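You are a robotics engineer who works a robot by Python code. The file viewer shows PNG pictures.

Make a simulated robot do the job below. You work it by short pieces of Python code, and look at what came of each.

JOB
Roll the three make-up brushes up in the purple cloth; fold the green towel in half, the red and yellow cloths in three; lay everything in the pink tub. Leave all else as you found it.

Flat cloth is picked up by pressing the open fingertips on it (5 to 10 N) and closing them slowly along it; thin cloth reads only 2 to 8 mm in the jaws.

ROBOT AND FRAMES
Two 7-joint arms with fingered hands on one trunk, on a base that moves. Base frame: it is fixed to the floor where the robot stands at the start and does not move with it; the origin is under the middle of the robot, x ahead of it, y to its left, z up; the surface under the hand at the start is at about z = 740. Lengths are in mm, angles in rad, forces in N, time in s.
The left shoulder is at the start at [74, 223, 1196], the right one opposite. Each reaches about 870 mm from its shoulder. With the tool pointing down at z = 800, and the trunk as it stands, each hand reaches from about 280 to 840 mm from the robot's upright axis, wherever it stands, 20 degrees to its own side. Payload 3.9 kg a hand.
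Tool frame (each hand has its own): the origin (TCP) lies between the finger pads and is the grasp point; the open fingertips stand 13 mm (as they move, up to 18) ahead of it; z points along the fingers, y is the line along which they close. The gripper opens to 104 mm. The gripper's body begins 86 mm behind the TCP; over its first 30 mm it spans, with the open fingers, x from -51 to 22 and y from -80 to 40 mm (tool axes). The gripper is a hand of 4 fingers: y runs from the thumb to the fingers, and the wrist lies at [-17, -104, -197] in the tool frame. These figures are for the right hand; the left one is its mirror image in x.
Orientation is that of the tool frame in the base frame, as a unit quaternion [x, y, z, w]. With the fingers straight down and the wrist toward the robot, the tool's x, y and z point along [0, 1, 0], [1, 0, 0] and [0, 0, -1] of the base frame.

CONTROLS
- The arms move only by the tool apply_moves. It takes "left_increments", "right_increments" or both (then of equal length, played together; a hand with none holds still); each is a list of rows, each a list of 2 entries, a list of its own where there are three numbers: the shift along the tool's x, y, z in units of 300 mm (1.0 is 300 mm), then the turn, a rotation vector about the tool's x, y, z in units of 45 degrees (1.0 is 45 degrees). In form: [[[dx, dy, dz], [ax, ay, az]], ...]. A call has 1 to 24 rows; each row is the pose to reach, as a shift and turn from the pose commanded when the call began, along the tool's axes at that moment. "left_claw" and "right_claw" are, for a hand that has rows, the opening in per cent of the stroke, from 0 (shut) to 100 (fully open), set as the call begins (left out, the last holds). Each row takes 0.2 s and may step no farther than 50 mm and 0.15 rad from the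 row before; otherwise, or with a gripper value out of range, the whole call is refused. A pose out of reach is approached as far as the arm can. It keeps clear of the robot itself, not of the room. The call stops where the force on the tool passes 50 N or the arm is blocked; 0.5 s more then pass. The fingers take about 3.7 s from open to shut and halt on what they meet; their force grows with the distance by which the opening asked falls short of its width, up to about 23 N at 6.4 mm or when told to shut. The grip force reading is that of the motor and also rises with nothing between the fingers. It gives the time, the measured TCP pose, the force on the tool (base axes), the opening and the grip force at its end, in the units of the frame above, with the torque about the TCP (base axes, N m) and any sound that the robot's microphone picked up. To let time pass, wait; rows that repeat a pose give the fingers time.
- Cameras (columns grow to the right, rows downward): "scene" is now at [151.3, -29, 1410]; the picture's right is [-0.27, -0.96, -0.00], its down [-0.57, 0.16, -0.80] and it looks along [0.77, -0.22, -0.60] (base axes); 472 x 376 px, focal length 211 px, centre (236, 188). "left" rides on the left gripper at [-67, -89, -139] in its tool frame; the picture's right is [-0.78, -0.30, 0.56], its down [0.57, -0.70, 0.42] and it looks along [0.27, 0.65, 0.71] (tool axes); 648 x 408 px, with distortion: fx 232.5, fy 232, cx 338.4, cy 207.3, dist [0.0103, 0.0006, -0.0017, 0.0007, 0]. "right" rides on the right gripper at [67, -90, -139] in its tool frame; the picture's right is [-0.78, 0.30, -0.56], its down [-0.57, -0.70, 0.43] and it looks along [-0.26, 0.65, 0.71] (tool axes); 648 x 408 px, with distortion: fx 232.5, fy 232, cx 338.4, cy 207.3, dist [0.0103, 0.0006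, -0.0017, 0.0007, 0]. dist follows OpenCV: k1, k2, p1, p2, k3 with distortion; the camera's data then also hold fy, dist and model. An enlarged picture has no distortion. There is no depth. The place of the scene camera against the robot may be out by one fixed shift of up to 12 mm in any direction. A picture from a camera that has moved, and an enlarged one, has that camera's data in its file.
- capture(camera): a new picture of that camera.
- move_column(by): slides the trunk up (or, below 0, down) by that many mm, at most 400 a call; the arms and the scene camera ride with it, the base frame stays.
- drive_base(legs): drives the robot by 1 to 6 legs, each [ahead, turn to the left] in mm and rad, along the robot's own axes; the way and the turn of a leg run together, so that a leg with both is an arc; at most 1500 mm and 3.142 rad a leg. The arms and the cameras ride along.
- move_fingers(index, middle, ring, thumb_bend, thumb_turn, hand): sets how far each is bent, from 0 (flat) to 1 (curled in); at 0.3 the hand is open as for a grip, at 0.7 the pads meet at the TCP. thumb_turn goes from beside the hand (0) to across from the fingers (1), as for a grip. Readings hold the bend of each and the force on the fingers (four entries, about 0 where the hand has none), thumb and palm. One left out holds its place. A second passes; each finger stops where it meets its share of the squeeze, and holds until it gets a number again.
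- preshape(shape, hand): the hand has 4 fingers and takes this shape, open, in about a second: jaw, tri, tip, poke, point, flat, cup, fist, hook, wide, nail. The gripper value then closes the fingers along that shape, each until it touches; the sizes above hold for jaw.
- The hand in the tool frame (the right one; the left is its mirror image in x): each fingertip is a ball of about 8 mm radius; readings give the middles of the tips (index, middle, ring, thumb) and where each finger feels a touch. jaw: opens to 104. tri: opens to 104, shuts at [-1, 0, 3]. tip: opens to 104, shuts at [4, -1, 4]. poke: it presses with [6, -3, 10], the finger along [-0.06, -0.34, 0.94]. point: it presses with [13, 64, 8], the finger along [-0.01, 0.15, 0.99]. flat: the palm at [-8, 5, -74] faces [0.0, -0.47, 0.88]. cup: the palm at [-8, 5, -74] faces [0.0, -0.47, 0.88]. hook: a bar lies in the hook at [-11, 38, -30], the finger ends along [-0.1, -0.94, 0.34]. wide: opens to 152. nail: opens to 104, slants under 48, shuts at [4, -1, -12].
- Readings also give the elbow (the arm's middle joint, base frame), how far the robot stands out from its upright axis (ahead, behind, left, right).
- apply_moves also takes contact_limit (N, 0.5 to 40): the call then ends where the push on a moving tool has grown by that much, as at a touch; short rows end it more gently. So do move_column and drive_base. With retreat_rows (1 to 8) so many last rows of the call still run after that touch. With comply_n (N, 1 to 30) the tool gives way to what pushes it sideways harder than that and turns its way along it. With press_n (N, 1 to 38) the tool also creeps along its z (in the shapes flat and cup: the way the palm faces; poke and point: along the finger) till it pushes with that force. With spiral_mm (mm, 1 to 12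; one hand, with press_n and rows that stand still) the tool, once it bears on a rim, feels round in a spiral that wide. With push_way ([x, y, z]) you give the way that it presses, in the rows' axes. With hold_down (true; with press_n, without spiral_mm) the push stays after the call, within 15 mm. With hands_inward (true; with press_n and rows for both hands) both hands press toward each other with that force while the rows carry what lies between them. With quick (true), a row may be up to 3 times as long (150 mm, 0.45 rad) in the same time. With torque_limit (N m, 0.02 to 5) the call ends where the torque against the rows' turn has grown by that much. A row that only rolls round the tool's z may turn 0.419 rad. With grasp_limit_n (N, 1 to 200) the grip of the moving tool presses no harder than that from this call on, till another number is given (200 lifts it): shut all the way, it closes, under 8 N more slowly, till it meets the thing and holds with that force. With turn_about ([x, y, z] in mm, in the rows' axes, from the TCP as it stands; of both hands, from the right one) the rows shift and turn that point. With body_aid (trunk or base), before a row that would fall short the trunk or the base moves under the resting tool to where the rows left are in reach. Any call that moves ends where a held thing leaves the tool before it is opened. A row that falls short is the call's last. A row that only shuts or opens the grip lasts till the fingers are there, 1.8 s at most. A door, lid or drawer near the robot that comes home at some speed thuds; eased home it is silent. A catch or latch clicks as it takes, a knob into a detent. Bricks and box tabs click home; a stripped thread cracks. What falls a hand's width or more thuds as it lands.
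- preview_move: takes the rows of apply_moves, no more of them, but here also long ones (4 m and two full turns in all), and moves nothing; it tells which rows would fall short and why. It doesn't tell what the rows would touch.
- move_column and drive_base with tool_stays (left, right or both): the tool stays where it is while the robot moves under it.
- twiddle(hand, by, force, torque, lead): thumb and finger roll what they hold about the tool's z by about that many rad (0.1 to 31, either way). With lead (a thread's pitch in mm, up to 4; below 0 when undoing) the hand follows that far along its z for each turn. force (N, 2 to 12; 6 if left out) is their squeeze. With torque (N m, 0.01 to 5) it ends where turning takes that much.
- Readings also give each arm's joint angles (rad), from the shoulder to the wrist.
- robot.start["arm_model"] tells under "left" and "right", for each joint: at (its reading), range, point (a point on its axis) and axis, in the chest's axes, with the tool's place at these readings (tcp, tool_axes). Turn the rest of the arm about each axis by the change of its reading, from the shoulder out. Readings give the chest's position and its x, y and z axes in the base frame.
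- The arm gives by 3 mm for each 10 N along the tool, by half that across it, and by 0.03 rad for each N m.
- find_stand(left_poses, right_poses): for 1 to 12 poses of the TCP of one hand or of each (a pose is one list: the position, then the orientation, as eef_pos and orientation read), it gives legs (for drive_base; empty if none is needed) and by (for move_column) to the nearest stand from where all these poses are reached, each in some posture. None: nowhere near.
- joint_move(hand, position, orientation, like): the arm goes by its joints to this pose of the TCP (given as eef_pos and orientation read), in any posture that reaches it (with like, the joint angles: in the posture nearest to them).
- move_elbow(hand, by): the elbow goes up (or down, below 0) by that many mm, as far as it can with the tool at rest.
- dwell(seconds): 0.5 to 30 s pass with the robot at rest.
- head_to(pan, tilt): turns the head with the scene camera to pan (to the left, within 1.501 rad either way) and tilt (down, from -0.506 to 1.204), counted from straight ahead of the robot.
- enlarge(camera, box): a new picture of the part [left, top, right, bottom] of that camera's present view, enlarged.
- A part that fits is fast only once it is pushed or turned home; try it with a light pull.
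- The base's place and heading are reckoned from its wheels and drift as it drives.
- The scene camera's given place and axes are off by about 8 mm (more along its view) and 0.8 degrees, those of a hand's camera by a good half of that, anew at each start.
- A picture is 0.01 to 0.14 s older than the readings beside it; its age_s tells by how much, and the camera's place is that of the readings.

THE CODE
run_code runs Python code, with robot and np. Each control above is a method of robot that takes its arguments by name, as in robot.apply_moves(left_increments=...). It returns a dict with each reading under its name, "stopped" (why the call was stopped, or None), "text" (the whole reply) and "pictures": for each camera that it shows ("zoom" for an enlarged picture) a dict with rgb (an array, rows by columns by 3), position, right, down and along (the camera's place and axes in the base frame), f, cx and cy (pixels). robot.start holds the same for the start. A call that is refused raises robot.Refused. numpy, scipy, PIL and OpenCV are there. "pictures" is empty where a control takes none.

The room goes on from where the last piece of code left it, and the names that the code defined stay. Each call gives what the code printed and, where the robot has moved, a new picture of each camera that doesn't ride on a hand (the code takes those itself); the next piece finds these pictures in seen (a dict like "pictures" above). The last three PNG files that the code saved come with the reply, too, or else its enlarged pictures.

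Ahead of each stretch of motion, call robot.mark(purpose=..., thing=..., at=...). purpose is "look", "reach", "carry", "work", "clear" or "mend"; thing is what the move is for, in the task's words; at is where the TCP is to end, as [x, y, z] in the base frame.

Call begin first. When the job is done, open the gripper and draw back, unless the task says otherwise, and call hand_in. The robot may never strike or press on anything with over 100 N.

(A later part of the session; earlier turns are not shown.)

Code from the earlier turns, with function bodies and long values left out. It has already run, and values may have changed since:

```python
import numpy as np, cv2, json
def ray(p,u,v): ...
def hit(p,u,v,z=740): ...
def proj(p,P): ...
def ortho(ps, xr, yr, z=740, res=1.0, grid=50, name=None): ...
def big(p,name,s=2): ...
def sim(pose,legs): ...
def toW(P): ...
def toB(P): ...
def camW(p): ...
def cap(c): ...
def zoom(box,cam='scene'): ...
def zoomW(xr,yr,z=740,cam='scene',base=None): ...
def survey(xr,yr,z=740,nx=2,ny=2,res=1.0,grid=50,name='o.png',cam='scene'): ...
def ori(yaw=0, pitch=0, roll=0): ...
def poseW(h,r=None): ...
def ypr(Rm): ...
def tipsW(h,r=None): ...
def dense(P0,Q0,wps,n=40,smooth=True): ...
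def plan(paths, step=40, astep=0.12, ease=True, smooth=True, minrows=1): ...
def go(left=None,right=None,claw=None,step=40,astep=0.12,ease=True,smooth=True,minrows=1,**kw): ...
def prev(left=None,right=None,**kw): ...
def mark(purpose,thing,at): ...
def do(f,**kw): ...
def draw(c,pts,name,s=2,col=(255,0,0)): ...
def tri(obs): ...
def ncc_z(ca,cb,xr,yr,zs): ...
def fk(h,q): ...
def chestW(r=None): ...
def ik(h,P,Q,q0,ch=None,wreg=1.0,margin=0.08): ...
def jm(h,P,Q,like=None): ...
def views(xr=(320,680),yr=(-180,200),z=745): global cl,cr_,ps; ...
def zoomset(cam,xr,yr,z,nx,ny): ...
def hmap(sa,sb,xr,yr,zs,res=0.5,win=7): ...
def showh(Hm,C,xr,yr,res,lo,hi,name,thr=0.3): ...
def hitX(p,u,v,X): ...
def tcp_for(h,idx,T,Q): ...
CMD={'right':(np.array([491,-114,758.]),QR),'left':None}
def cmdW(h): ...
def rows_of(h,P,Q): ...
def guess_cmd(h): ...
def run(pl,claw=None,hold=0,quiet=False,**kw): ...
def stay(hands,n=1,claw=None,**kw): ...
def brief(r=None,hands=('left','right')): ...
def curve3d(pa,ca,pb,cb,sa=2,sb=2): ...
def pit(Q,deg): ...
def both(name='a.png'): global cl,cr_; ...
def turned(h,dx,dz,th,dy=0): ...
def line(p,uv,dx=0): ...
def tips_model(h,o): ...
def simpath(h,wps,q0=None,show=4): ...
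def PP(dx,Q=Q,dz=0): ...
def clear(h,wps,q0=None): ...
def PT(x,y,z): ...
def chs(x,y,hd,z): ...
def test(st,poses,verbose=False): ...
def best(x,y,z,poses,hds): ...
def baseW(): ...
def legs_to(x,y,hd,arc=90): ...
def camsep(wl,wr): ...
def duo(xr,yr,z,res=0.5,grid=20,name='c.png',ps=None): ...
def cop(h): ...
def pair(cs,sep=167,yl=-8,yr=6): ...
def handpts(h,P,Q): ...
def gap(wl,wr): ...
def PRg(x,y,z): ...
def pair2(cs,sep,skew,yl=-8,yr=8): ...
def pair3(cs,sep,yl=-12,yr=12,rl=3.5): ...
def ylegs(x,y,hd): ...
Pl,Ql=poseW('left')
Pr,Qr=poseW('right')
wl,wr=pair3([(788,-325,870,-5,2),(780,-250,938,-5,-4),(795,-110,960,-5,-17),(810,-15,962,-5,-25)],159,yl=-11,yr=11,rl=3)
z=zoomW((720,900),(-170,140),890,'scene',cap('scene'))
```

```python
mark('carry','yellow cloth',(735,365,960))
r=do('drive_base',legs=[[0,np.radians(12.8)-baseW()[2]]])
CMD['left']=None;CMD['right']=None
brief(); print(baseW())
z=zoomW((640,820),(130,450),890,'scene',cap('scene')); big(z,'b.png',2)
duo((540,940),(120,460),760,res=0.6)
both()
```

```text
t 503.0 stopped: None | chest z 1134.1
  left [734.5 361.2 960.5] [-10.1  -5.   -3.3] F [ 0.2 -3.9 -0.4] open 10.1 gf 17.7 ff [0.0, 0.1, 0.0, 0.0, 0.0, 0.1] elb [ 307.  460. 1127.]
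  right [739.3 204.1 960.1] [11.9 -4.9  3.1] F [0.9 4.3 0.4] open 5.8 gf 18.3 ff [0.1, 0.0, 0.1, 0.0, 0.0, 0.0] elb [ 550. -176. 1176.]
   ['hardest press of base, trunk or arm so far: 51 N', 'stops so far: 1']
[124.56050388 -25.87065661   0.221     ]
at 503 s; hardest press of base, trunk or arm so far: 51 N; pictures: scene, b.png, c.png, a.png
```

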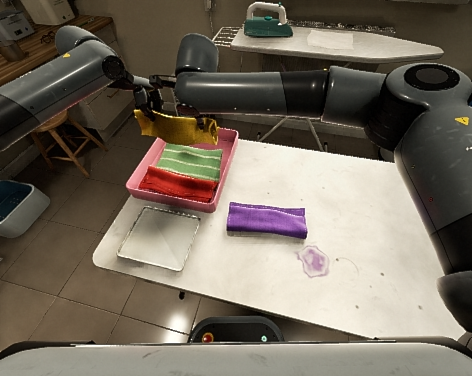

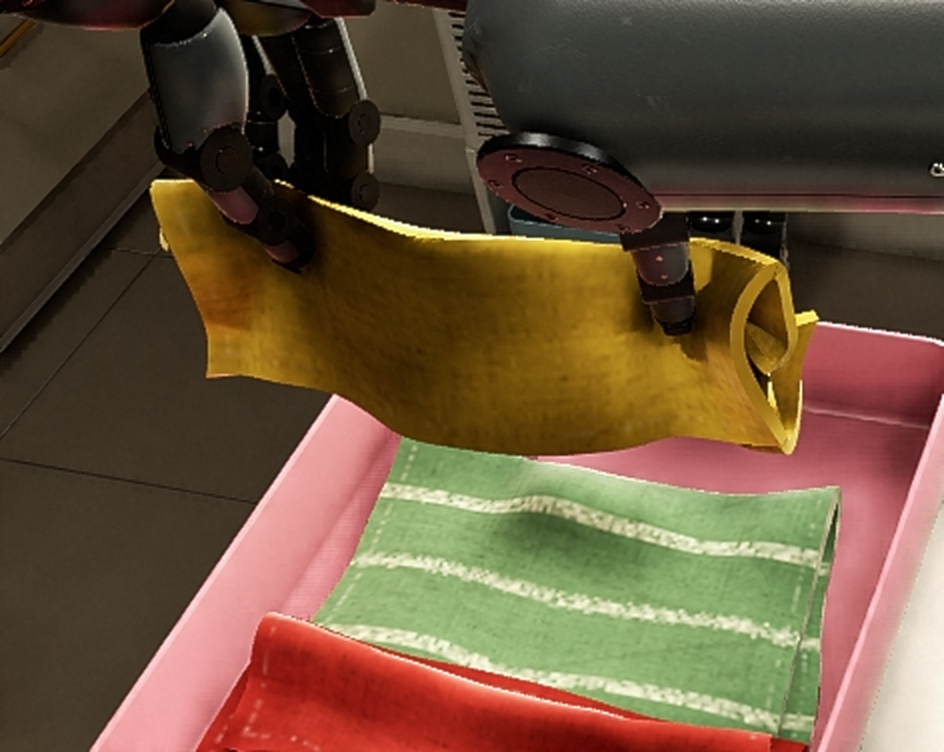

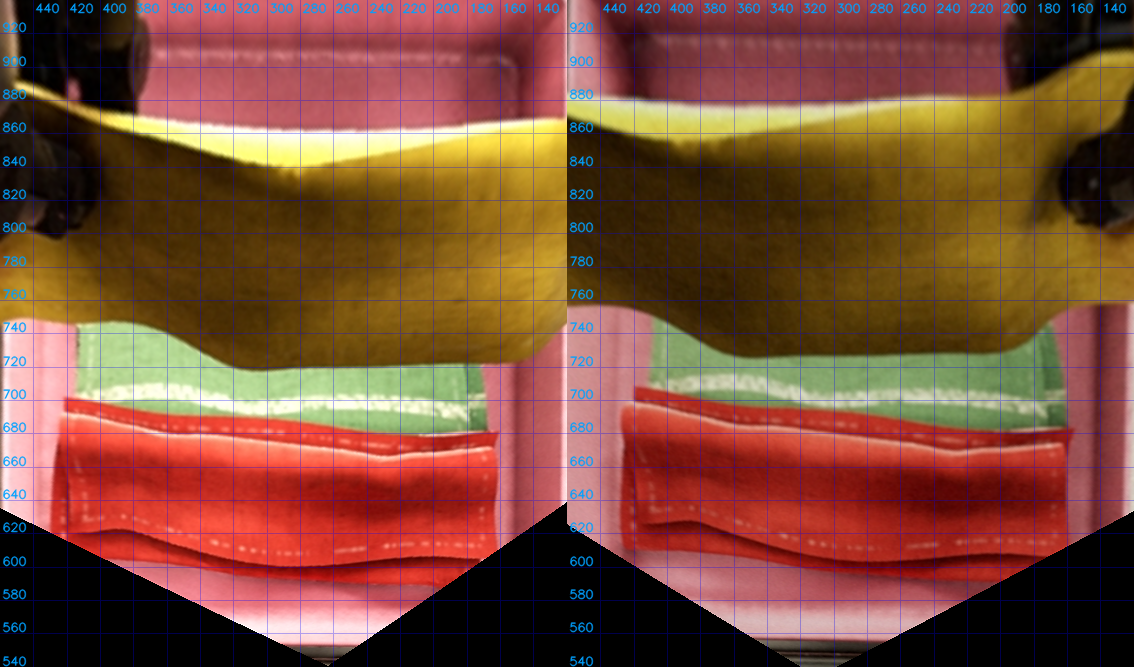

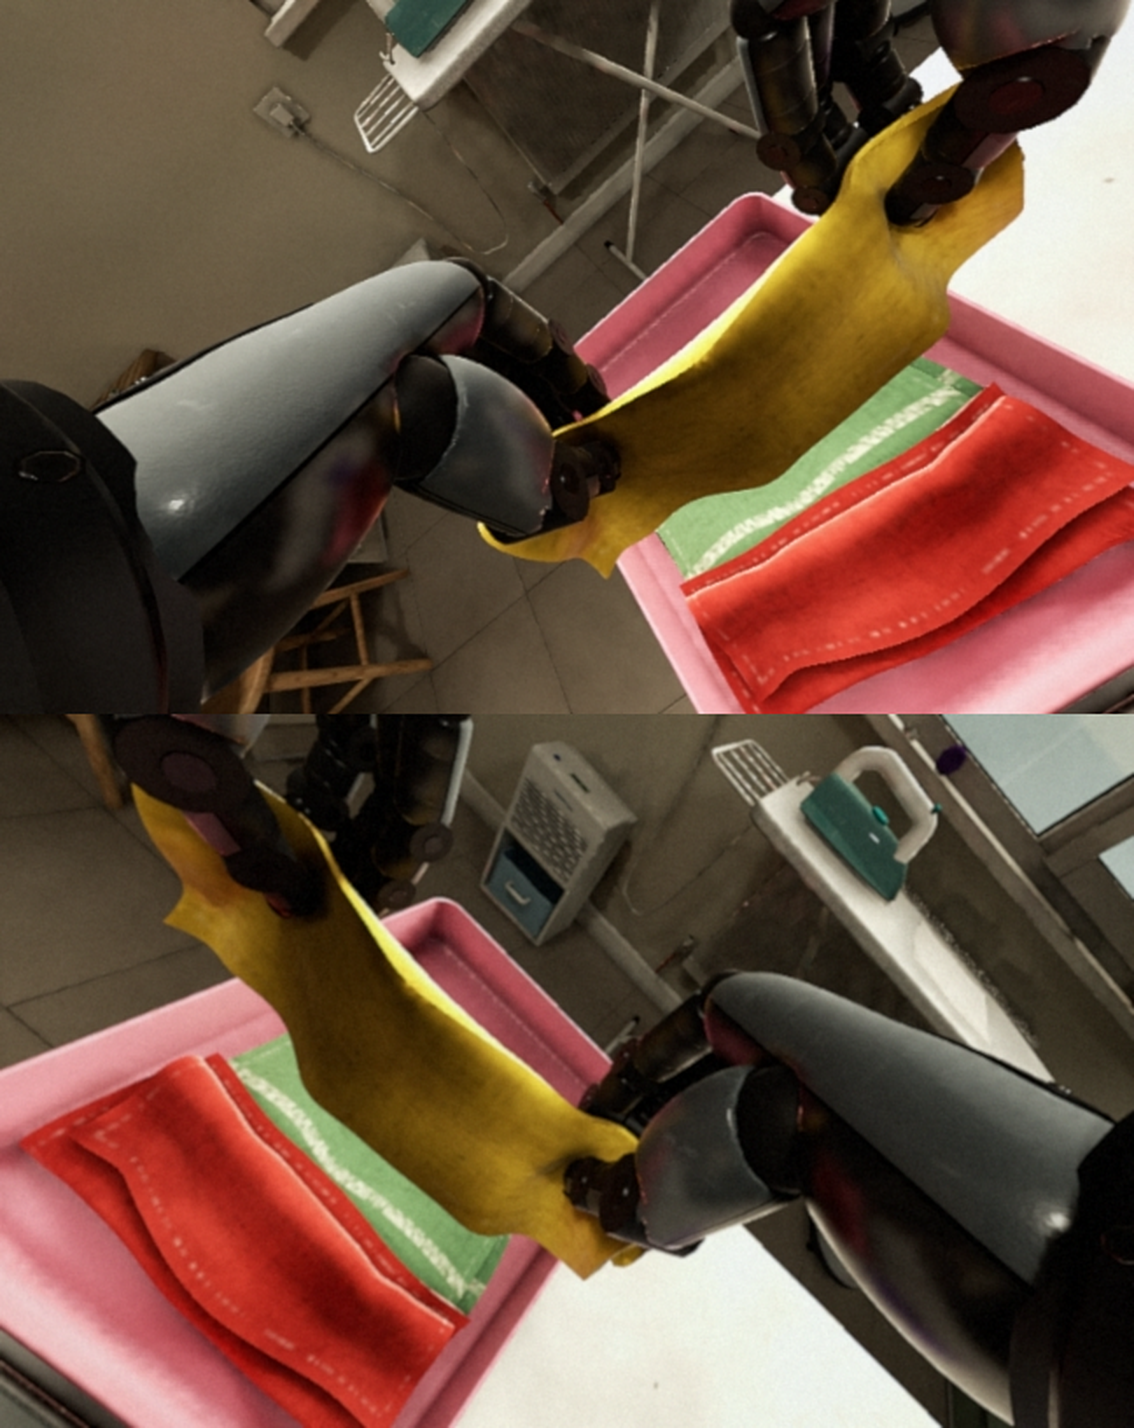

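```python
wl,wr=pair3([(728,290,900,-10,-1),(722,292,845,-15,-3),(724,292,820,-16,-3),(738,292,800,-16,-3),(754,292,787,-16,-3),(767,292,782,-16,-3)],156.5,rl=4.5)
gap(wl,wr); prev(left=wl,right=wr); clear('left',wl); clear('right',wr)
```

```text
gap min [22.2  0.   0. ] end [22.2  0.   0. ]
every row is in reach
left fingertips at the last pose, as now bent (base frame): [[1471.0, -577.0, 775.0], [1489.0, -583.0, 774.0], [1509.0, -587.0, 777.0], [1485.0, -562.0, 783.0]]
right fingertips at the last pose, as now bent (base frame): [[1338.0, -551.0, 775.0], [1319.0, -551.0, 774.0], [1299.0, -547.0, 777.0], [1330.0, -534.0, 783.0]]
left lowest wrist [735. 415. 998.] last wrist [735. 415. 998.] max err 0.0 q [ 1.11  0.68 -1.06  0.87  1.45 -1.07 -0.14] elb [ 391.  374. 1064.]
right lowest wrist [722. 173. 998.] last wrist [722. 173. 998.] max err 0.0 q [ 1.4   0.15 -1.52  0.86  1.23 -1.03  1.2 ] elb [ 521. -103. 1083.]
at 503 s; hardest press of base, trunk or arm so far: 51 N; pictures: scene
```

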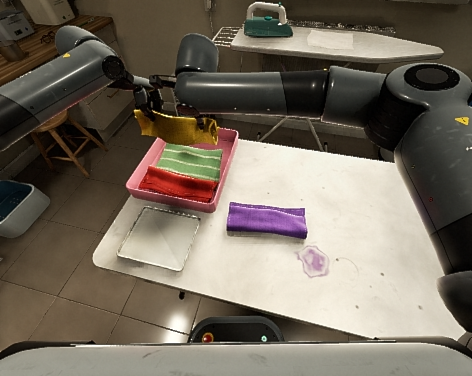

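```python
wl,wr=pair3([(728,290,900,-10,-1),(723,292,850,-15,-3),(724,292,826,-16,-3)],156.5,rl=4.5)
mark('carry','yellow cloth',wl[-1][0])
r=go(left=wl,right=wr,step=22)
z=zoomW((620,820),(130,450),790,'scene',cap('scene')); big(z,'b.png',2)
duo((620,900),(130,450),762,res=0.5)
both()
```

```text
t 505.0 stopped: None | chest z 1134.2
  left [728.  369.6 825.3] [-15.1 -16.   -4.7] F [-0.2 -2.2 -0.3] open 10.1 gf 17.8 ff [0.1, 0.1, 0.0, 0.0, 0.0, 0.0] elb [ 341.  429. 1079.]
  right [719.4 214.3 826. ] [  9.1 -15.8   4.5] F [1.5 2.8 0.3] open 5.2 gf 18.0 ff [0.1, 0.1, 0.0, 0.1, 0.0, 0.0] elb [ 541. -144. 1110.]
   ['hardest press of base, trunk or arm so far: 51 N', 'stops so far: 1']
at 505 s; hardest press of base, trunk or arm so far: 51 N; pictures: scene, b.png, c.png, a.png
```

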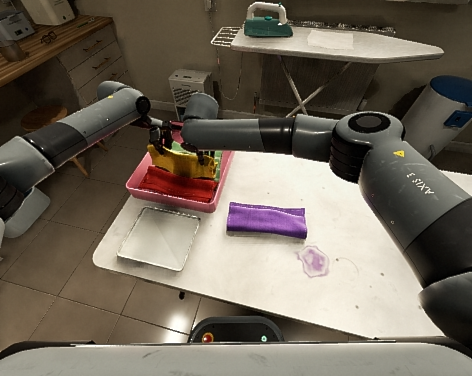

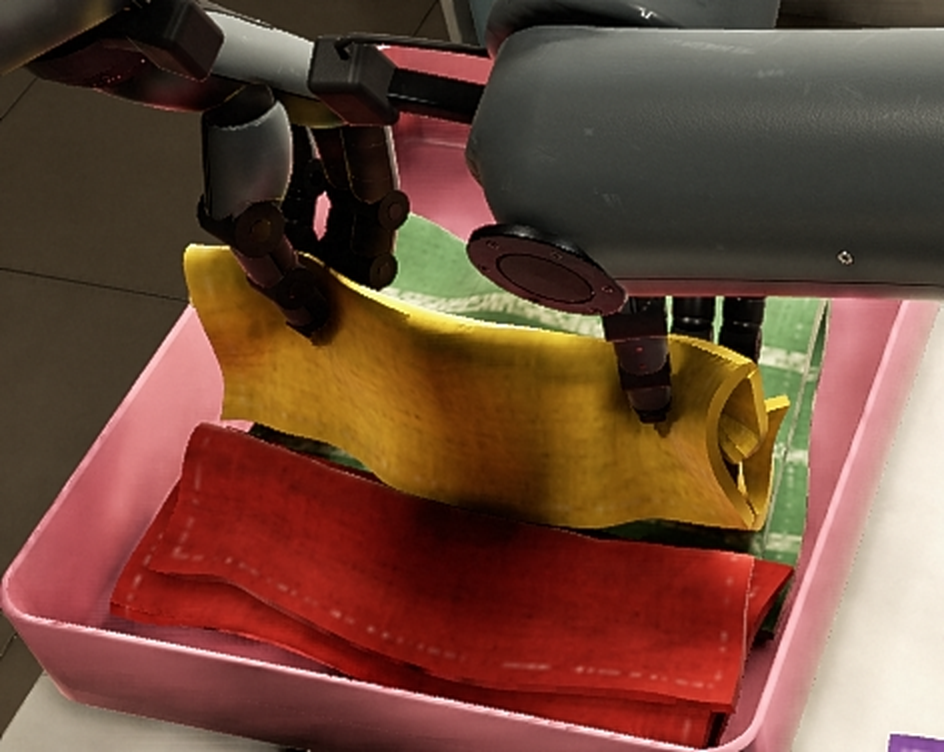

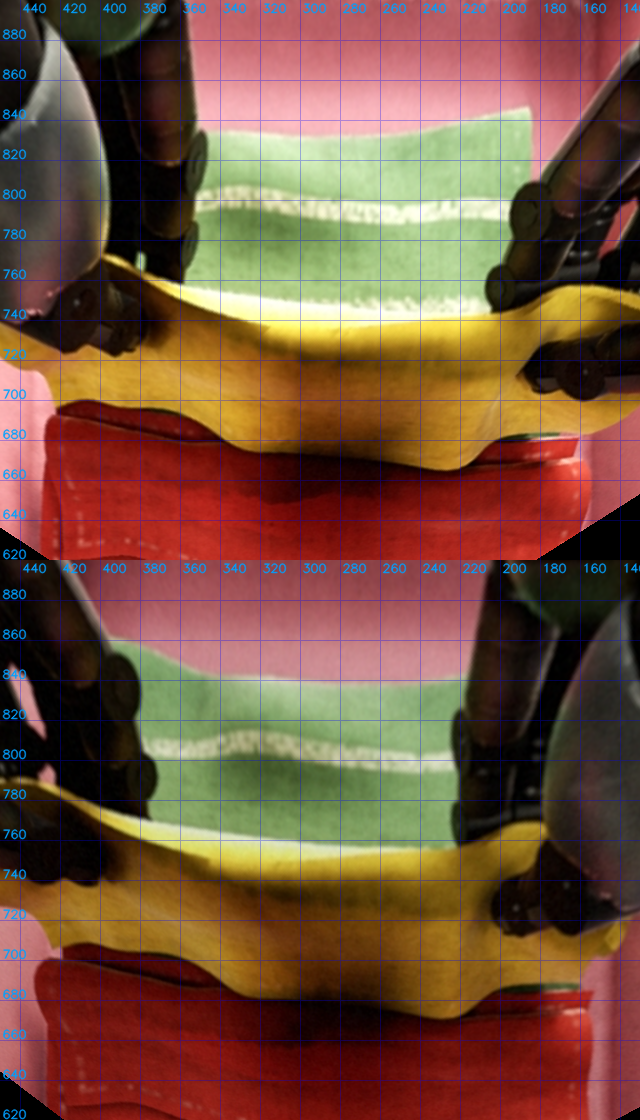

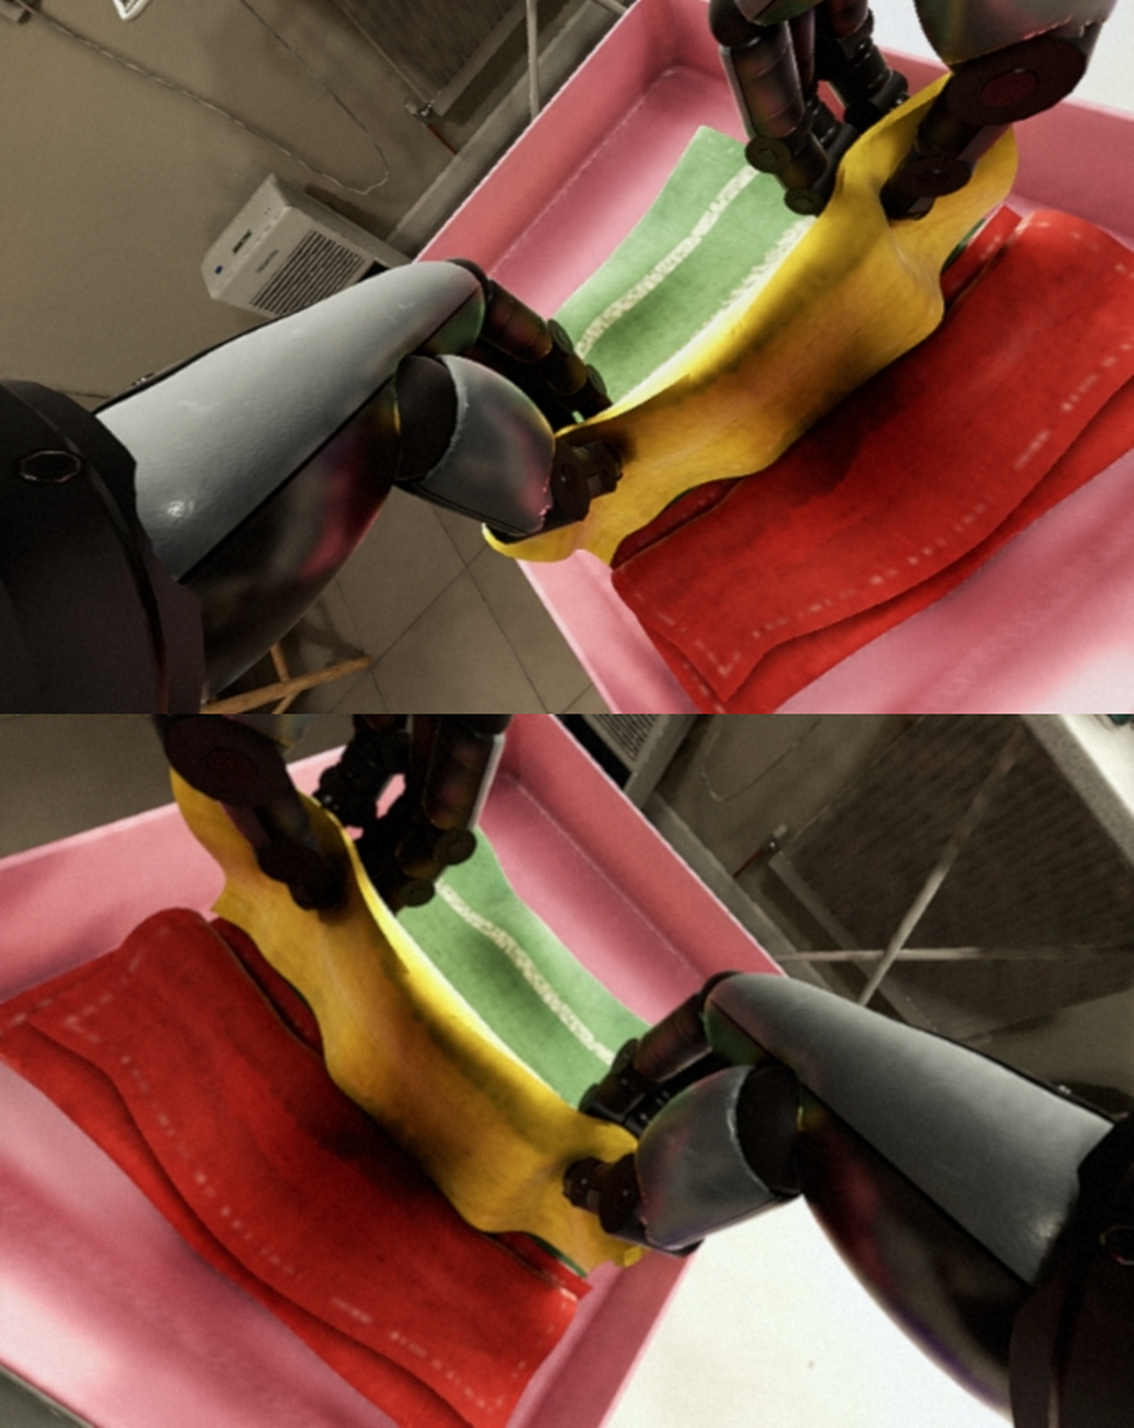

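```python
wl,wr=pair3([(734,291,811,-17,-3),(748,290,796,-18,-3),(766,290,784,-18,-3)],156.5,rl=4.5)
gap(wl,wr)
mark('carry','yellow cloth',wl[-1][0])
r=go(left=wl,right=wr,step=11)
z=zoomW((620,840),(130,450),780,'scene',cap('scene')); big(z,'b.png',2)
duo((620,900),(130,450),768,res=0.5)
both()
```

```text
gap min [20.1  0.   0. ] end [20.1  0.   0. ]
t 507.1 stopped: None | chest z 1134.2
  left [769.7 367.7 784.3] [-15.  -18.1  -4.7] F [ 0.3 -1.7  0. ] open 9.2 gf 18.3 ff [0.0, 0.1, 0.1, 0.0, 0.0, 0.0] elb [ 398.  365. 1066.]
  right [761.3 212.1 784.2] [  8.9 -17.7   4.4] F [1.  1.8 0.4] open 5.2 gf 18.0 ff [0.0, 0.0, 0.0, 0.0, 0.1, 0.0] elb [ 520. -101. 1083.]
   ['hardest press of base, trunk or arm so far: 51 N', 'stops so far: 1']
at 507 s; hardest press of base, trunk or arm so far: 51 N; pictures: scene, b.png, c.png, a.png
```

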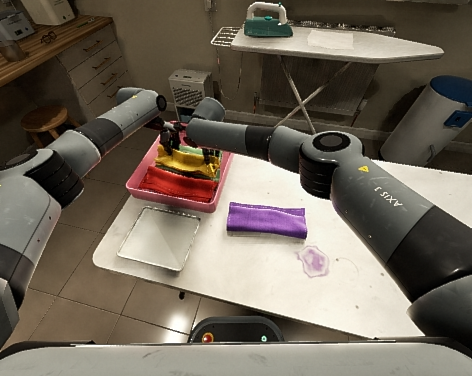

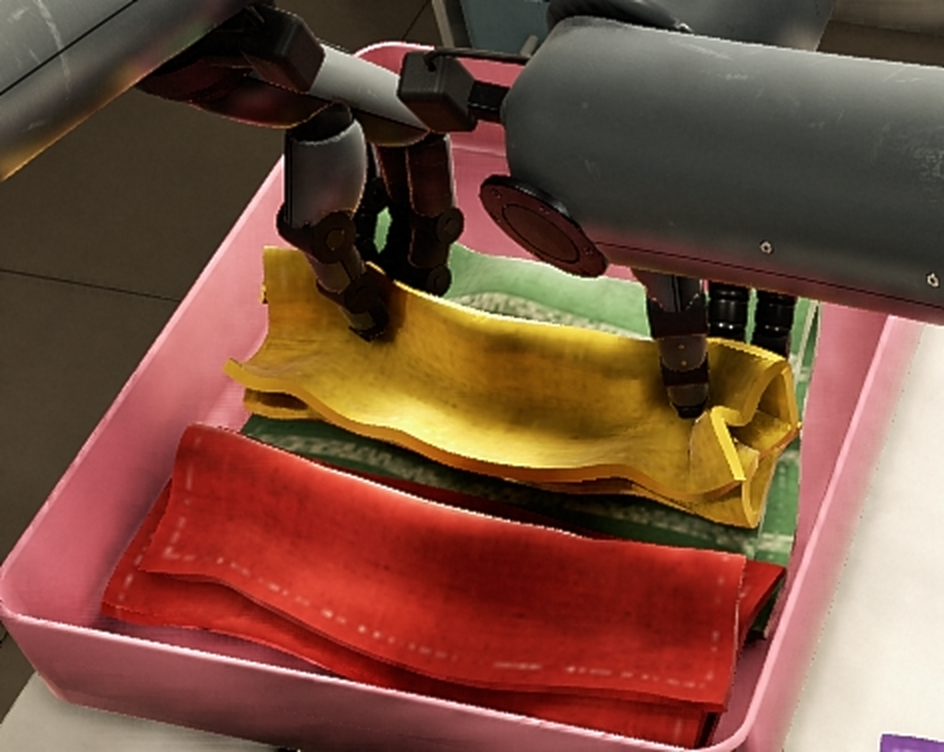

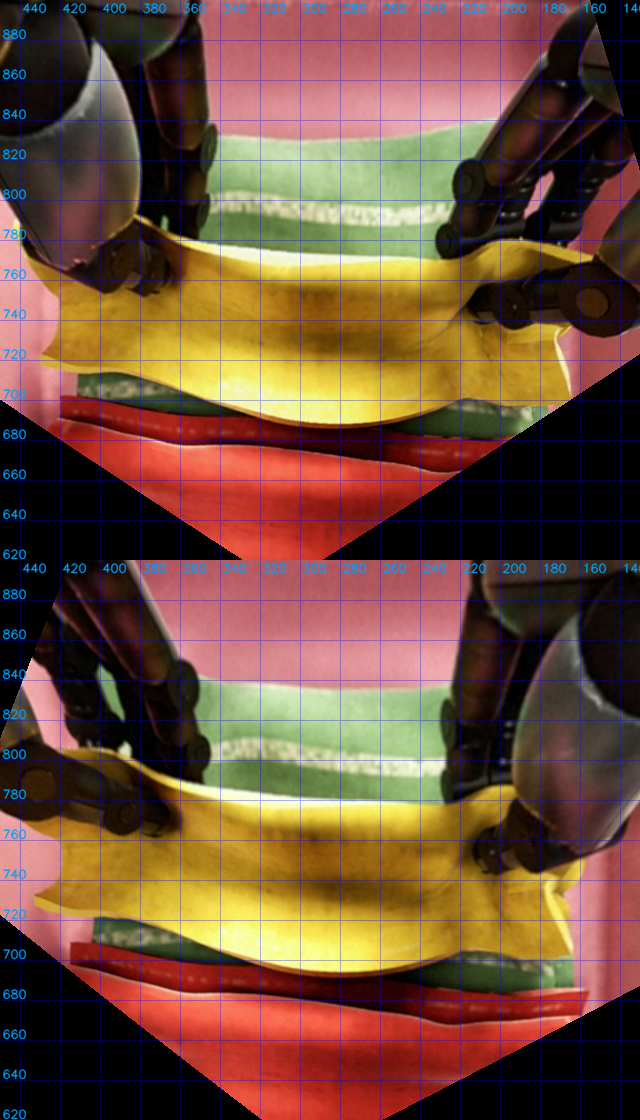

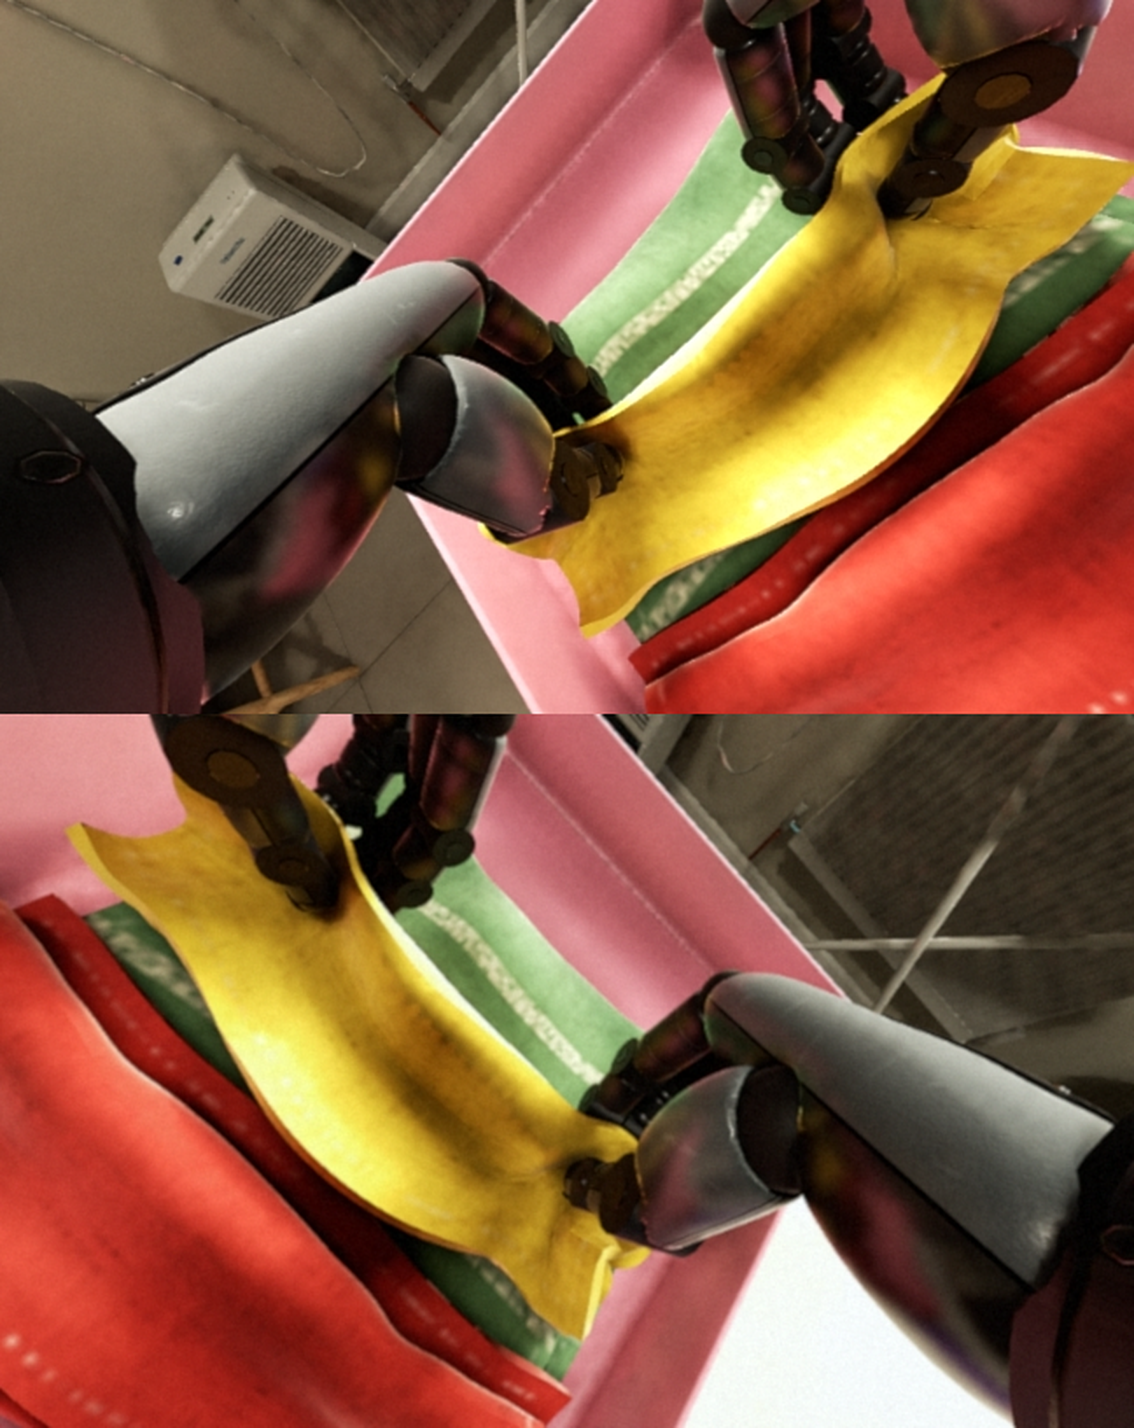

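```python
mark('clear','yellow cloth',(780,370,850))
wl,wr=pair3([(774,290,787,-17,-3)],157,rl=4.5)
r=go(left=wl,right=wr,claw=44,minrows=7,ease=False)
both('c.png')
wl,wr=pair3([(780,290,812,-14,-3),(778,288,852,-8,-3)],161,rl=4)
gap(wl,wr)
r=go(left=wl,right=wr,step=22)
z=zoomW((620,840),(130,450),780,'scene',cap('scene')); big(z,'b.png',2)
duo((620,930),(130,450),768,res=0.5,name='a.png')
```

```text
t 509.0 stopped: None | chest z 1134.2
  left [778.7 369.1 787. ] [-14.9 -17.1  -4.3] F [0.3 0.3 0.2] open 43.5 gf 0.0 ff [0.0, 0.0, 0.0, 0.0, 0.0, 0.0] elb [ 404.  356. 1068.]
  right [769.4 211.6 787.1] [  8.8 -17.2   4.4] F [ 1.1 -0.5  0.6] open 43.3 gf 0.1 ff [0.0, 0.0, 0.1, 0.0, 0.1, 0.0] elb [ 517.  -95. 1083.]
   ['hardest press of base, trunk or arm so far: 51 N', 'stops so far: 1']
gap min [27.4  0.   0. ] end [31.8  0.   0. ]
t 511.1 stopped: None | chest z 1134.0
  left [781.2 368.4 851.7] [-15.2  -7.8  -4. ] F [0.2 0.5 0.4] open 43.5 gf 0.1 ff [0.0, 0.0, 0.0, 0.0, 0.1, 0.0] elb [ 364.  413. 1085.]
  right [774.  206.6 851.7] [ 9.1 -7.8  4.3] F [ 0.5 -0.4  0.3] open 43.3 gf 0.1 ff [0.0, 0.0, 0.0, 0.0, 0.0, 0.1] elb [ 542. -145. 1120.]
   ['hardest press of base, trunk or arm so far: 51 N', 'stops so far: 1']
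at 511 s; hardest press of base, trunk or arm so far: 51 N; pictures: scene, c.png, b.png, a.png
```

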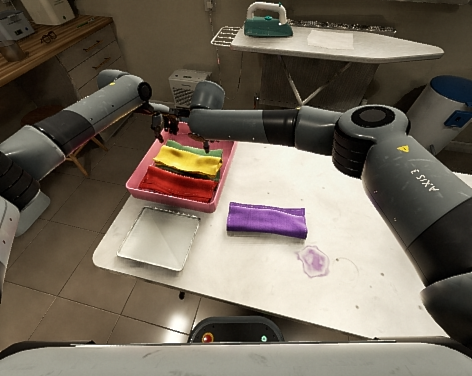

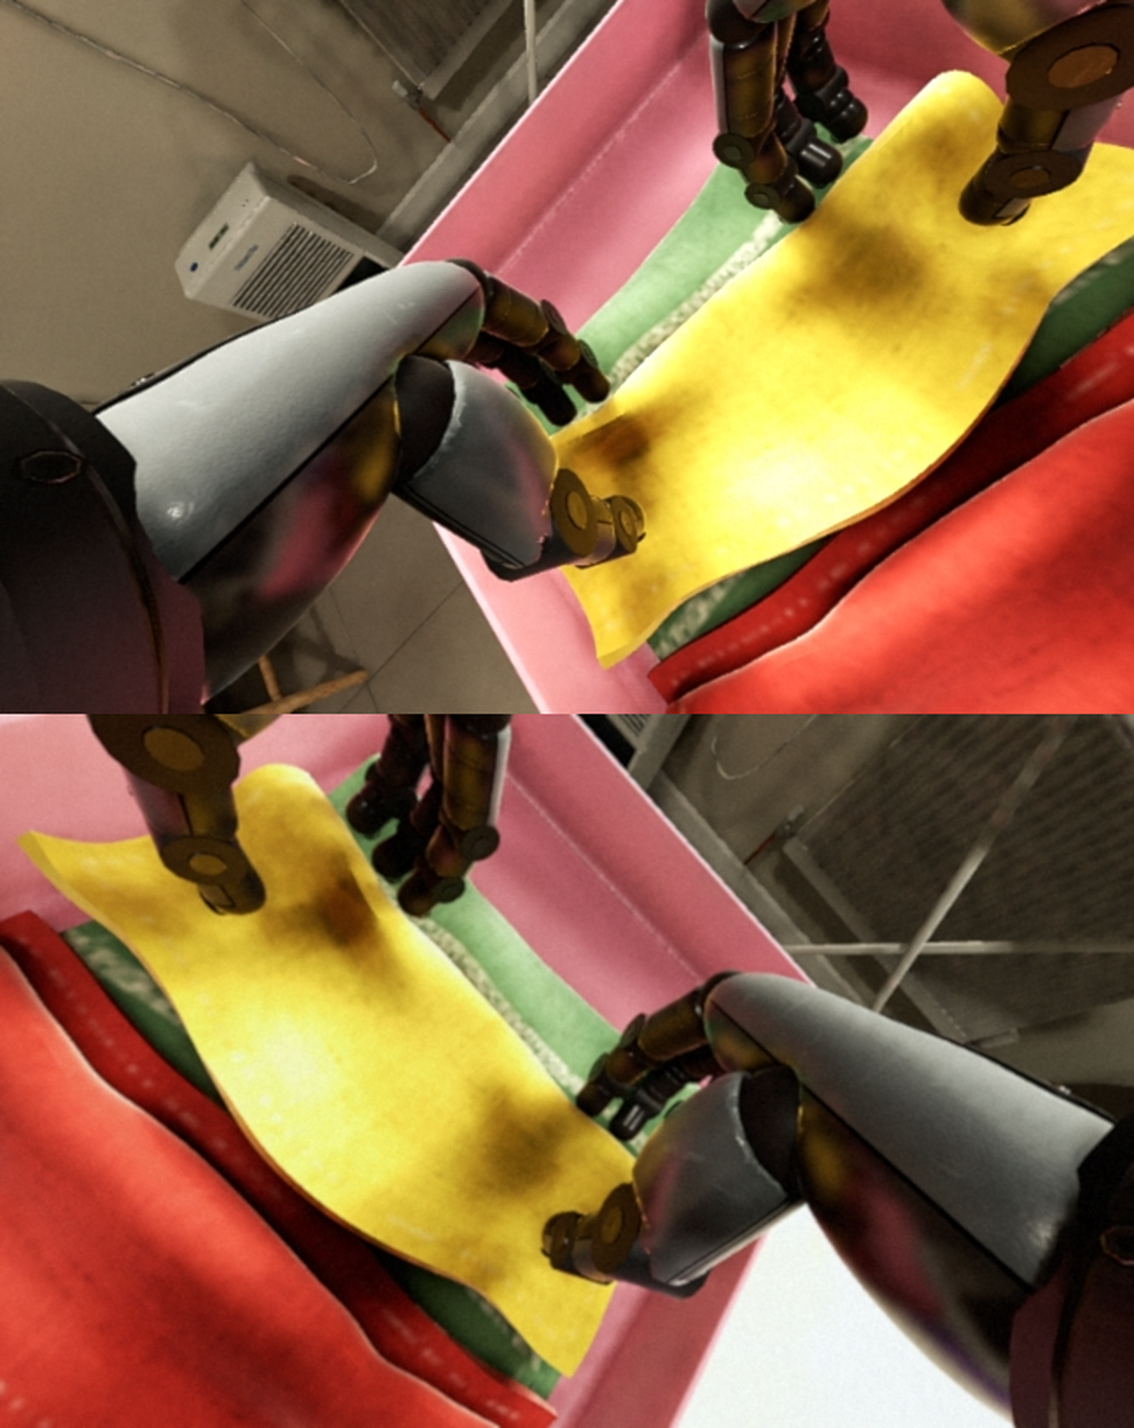

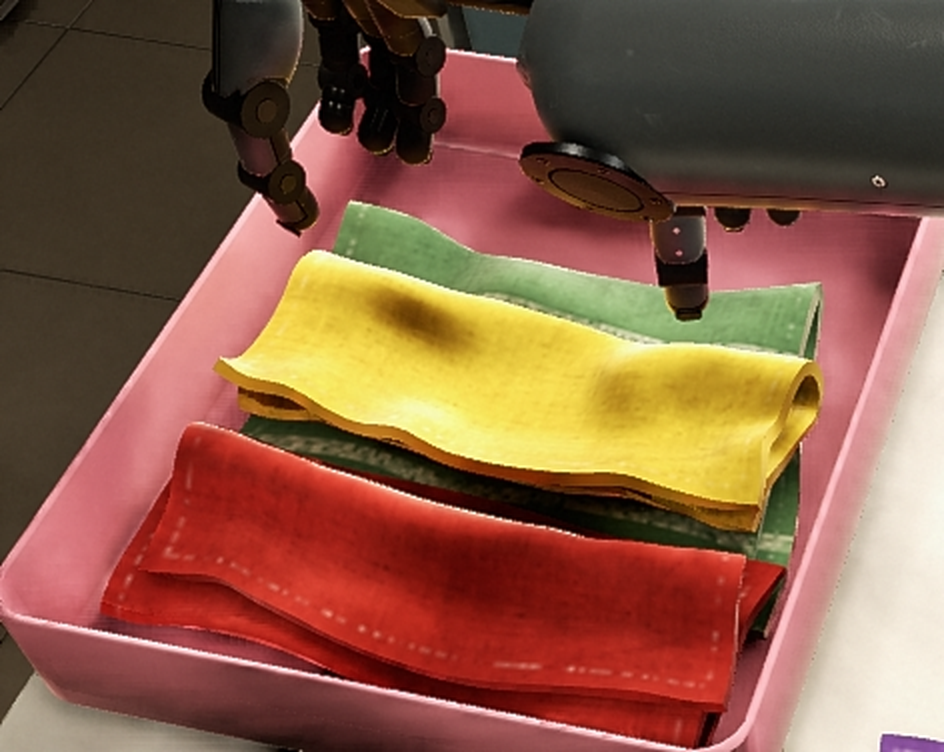

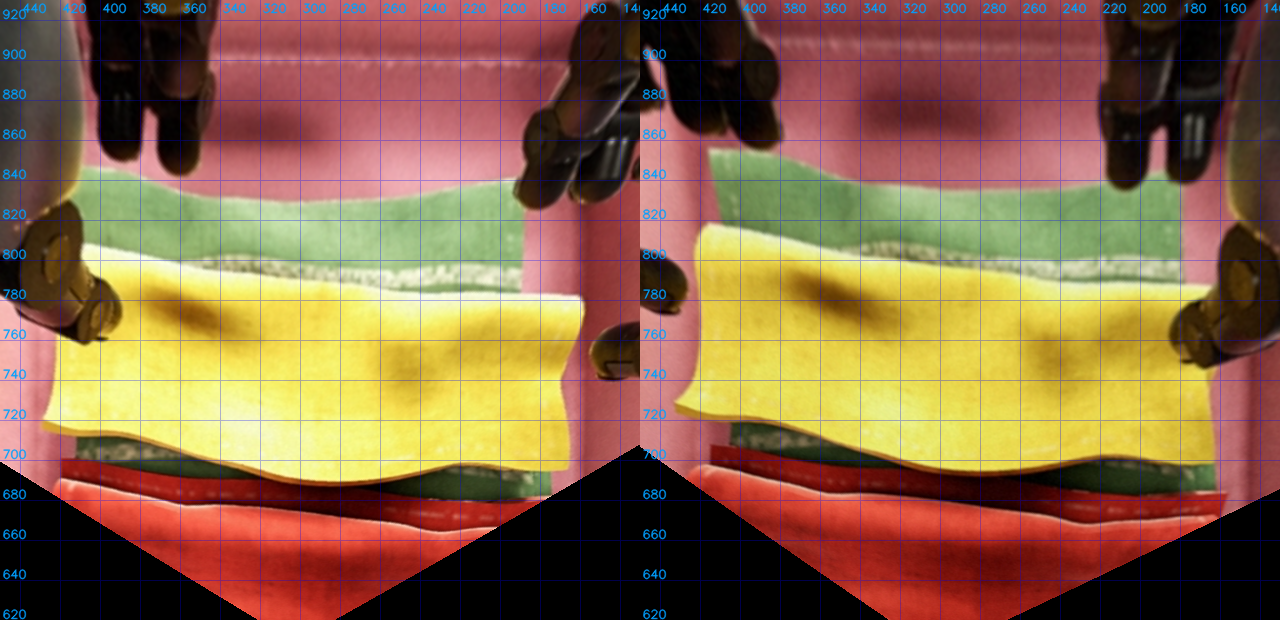

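```python
b=cap('scene')
z=zoomW((490,650),(-160,120),750,'scene',b); big(z,'b.png',2)
ortho([z],(480,660),(-170,130),752,res=0.3,grid=20,name='o.png')
wl=[(np.array([720,250,870.]),ori(-8,-6,-2)),(np.array([610,70,860.]),ori(2,-3,0)),(np.array([568,-12,822.]),ori(6,-2,0))]
wr=[(np.array([710,40,880.]),ori(9,-6,3)),(np.array([610,-200,895.]),ori(8,-3,2)),(np.array([530,-330,900.]),ori(5,0,0))]
gap(wl,wr); prev(left=wl,right=wr); clear('left',wl); clear('right',wr)
```

```text
gap min [37.7  0.   0. ] end [158.   0.   0.]
right hand would fall short: row 3 (row 3: the arm would meet the robot's body; short by 117.0 mm and 0.052 rad; another posture of the arm reaches the last pose; with body_aid the robot looks for a place from which the rows are in reach)
left fingertips at the last pose, as now bent (base frame): [[1118.0, -352.0, 817.0], [1138.0, -353.0, 817.0], [1159.0, -353.0, 820.0], [1128.0, -292.0, 820.0]]
right fingertips at the last pose, as now bent (base frame): [[826.0, -277.0, 896.0], [805.0, -276.0, 896.0], [784.0, -275.0, 899.0], [818.0, -215.0, 897.0]]
left lowest wrist [ 469.   -6. 1022.] last wrist [ 469.   -6. 1022.] max err 0.0 q [ 0.94  0.48 -1.38  2.1   0.37 -1.64  1.6 ] elb [380. 331. 990.]
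right lowest wrist [ 696.  145. 1062.] last wrist [ 484. -367. 1078.] max err 57.7 q [ 0.34 -0.32  0.78  2.43 -0.14 -1.93 -0.68] elb [ 335. -128.  875.]
at 511 s; hardest press of base, trunk or arm so far: 51 N; pictures: scene, b.png, o.png
```

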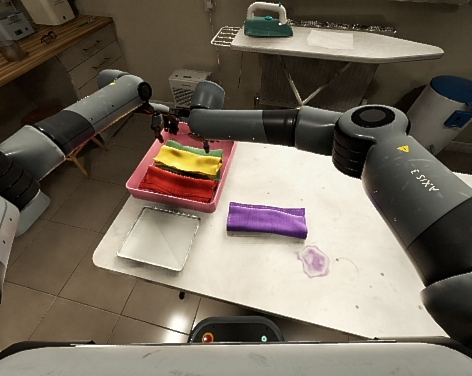

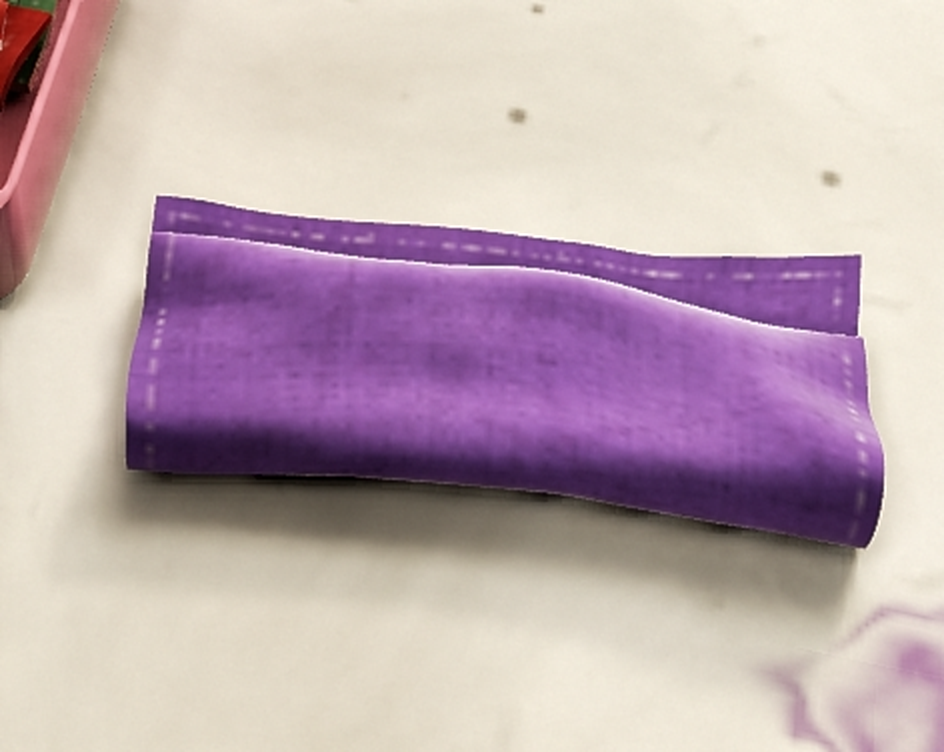

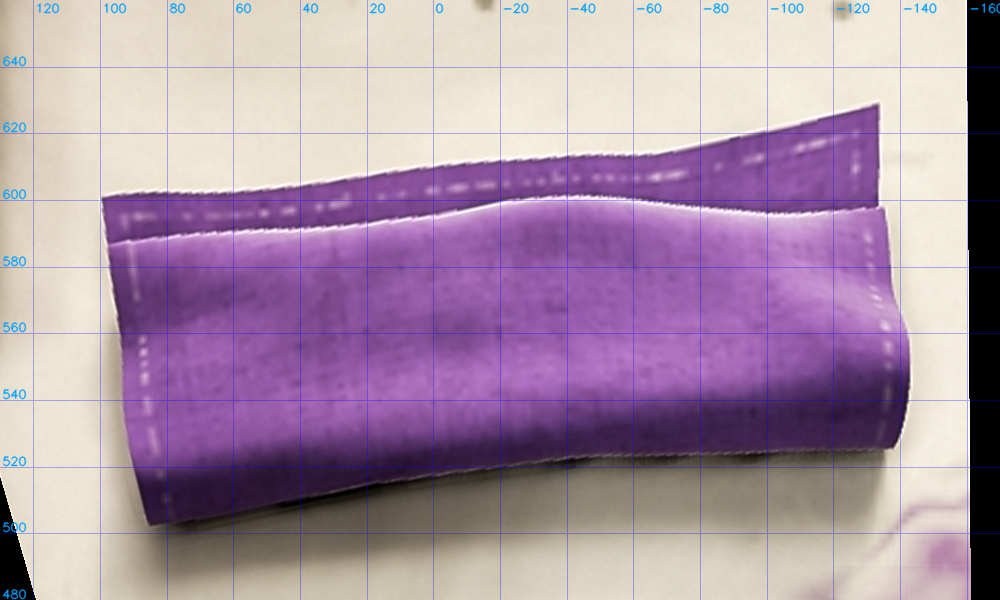

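```python
wl=[(np.array([720,250,870.]),ori(-10,-6,-2)),(np.array([615,70,860.]),ori(0,-1,0)),(np.array([572,-14,822.]),ori(5,0,0))]
wr=[(np.array([730,40,880.]),ori(9,-6,3)),(np.array([690,-180,895.]),ori(8,-2,2)),(np.array([660,-300,900.]),ori(8,4,0))]
gap(wl,wr); prev(left=wl,right=wr); clear('left',wl); clear('right',wr)
```

```text
gap min [38.3  0.   0. ] end [137.6   0.    0. ]
every row is in reach
left fingertips at the last pose, as now bent (base frame): [[1115.0, -355.0, 818.0], [1135.0, -357.0, 818.0], [1156.0, -358.0, 821.0], [1126.0, -296.0, 819.0]]
right fingertips at the last pose, as now bent (base frame): [[842.0, -409.0, 899.0], [821.0, -409.0, 899.0], [800.0, -410.0, 902.0], [831.0, -348.0, 895.0]]
left lowest wrist [ 466.   -6. 1019.] last wrist [ 466.   -6. 1019.] max err 0.0 q [ 0.92  0.48 -1.39  2.09  0.31 -1.63  1.58] elb [377. 329. 984.]
right lowest wrist [ 697.  145. 1062.] last wrist [ 546. -333. 1089.] max err 0.1 q [ 0.67  2.17 -1.26  2.43  0.55 -0.43  1.45] elb [ 285. -481. 1271.]
at 511 s; hardest press of base, trunk or arm so far: 51 N; pictures: scene
```

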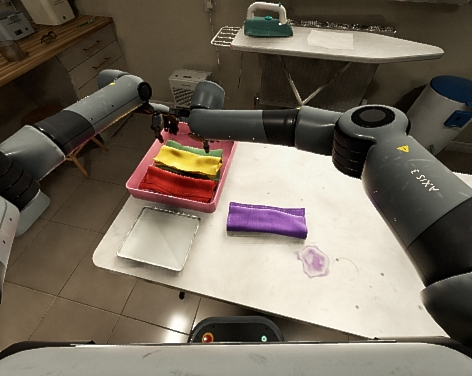

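```python
wr=[(np.array([735,40,880.]),ori(9,-6,3)),(np.array([705,-170,895.]),ori(8,-2,2)),(np.array([690,-270,900.]),ori(8,4,0))]
gap(wl,wr)
mark('reach','roll of purple cloth with the brushes',wl[-1][0])
r=go(left=wl,right=wr,claw={'left':104,'right':44},step=35)
cl=cap('left'); big(cl,'a.png',1.75)
ortho([cl],(480,680),(-170,130),752,res=0.3,grid=20,name='o.png')
prev(left=[(np.array([572,-14,757.]),ori(5,0,0))]); clear('left',[(np.array([572,-14,757.]),ori(5,0,0))])
```

```text
gap min [38.7  0.   0. ] end [126.8   0.    0. ]
t 514.8 stopped: None | chest z 1134.0
  left [573.9 -15.6 821.7] [ 5.2 -0.1  0.2] F [0.1 0.5 0.1] open 101.8 gf 0.1 ff [0.1, 0.0, 0.1, 0.1, 0.0, 0.0] elb [381. 328. 990.]
  right [ 690.  -271.   900.1] [ 8.2  4.  -0. ] F [ 0.8 -0.4  0.9] open 43.3 gf 0.2 ff [0.0, 0.0, 0.0, 0.1, 0.0, 0.0] elb [ 317. -493. 1233.]
   ['hardest press of base, trunk or arm so far: 51 N', 'stops so far: 1']
every row is in reach
left fingertips at the last pose, as now bent (base frame): [[1113.0, -384.0, 755.0], [1136.0, -384.0, 754.0], [1160.0, -385.0, 758.0], [1129.0, -265.0, 756.0]]
left lowest wrist [466.  -6. 954.] last wrist [466.  -6. 954.] max err 0.0 q [ 0.88  0.47 -1.51  1.97  0.22 -1.49  1.64] elb [367. 328. 971.]
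at 515 s; hardest press of base, trunk or arm so far: 51 N; pictures: scene, a.png, o.png
```

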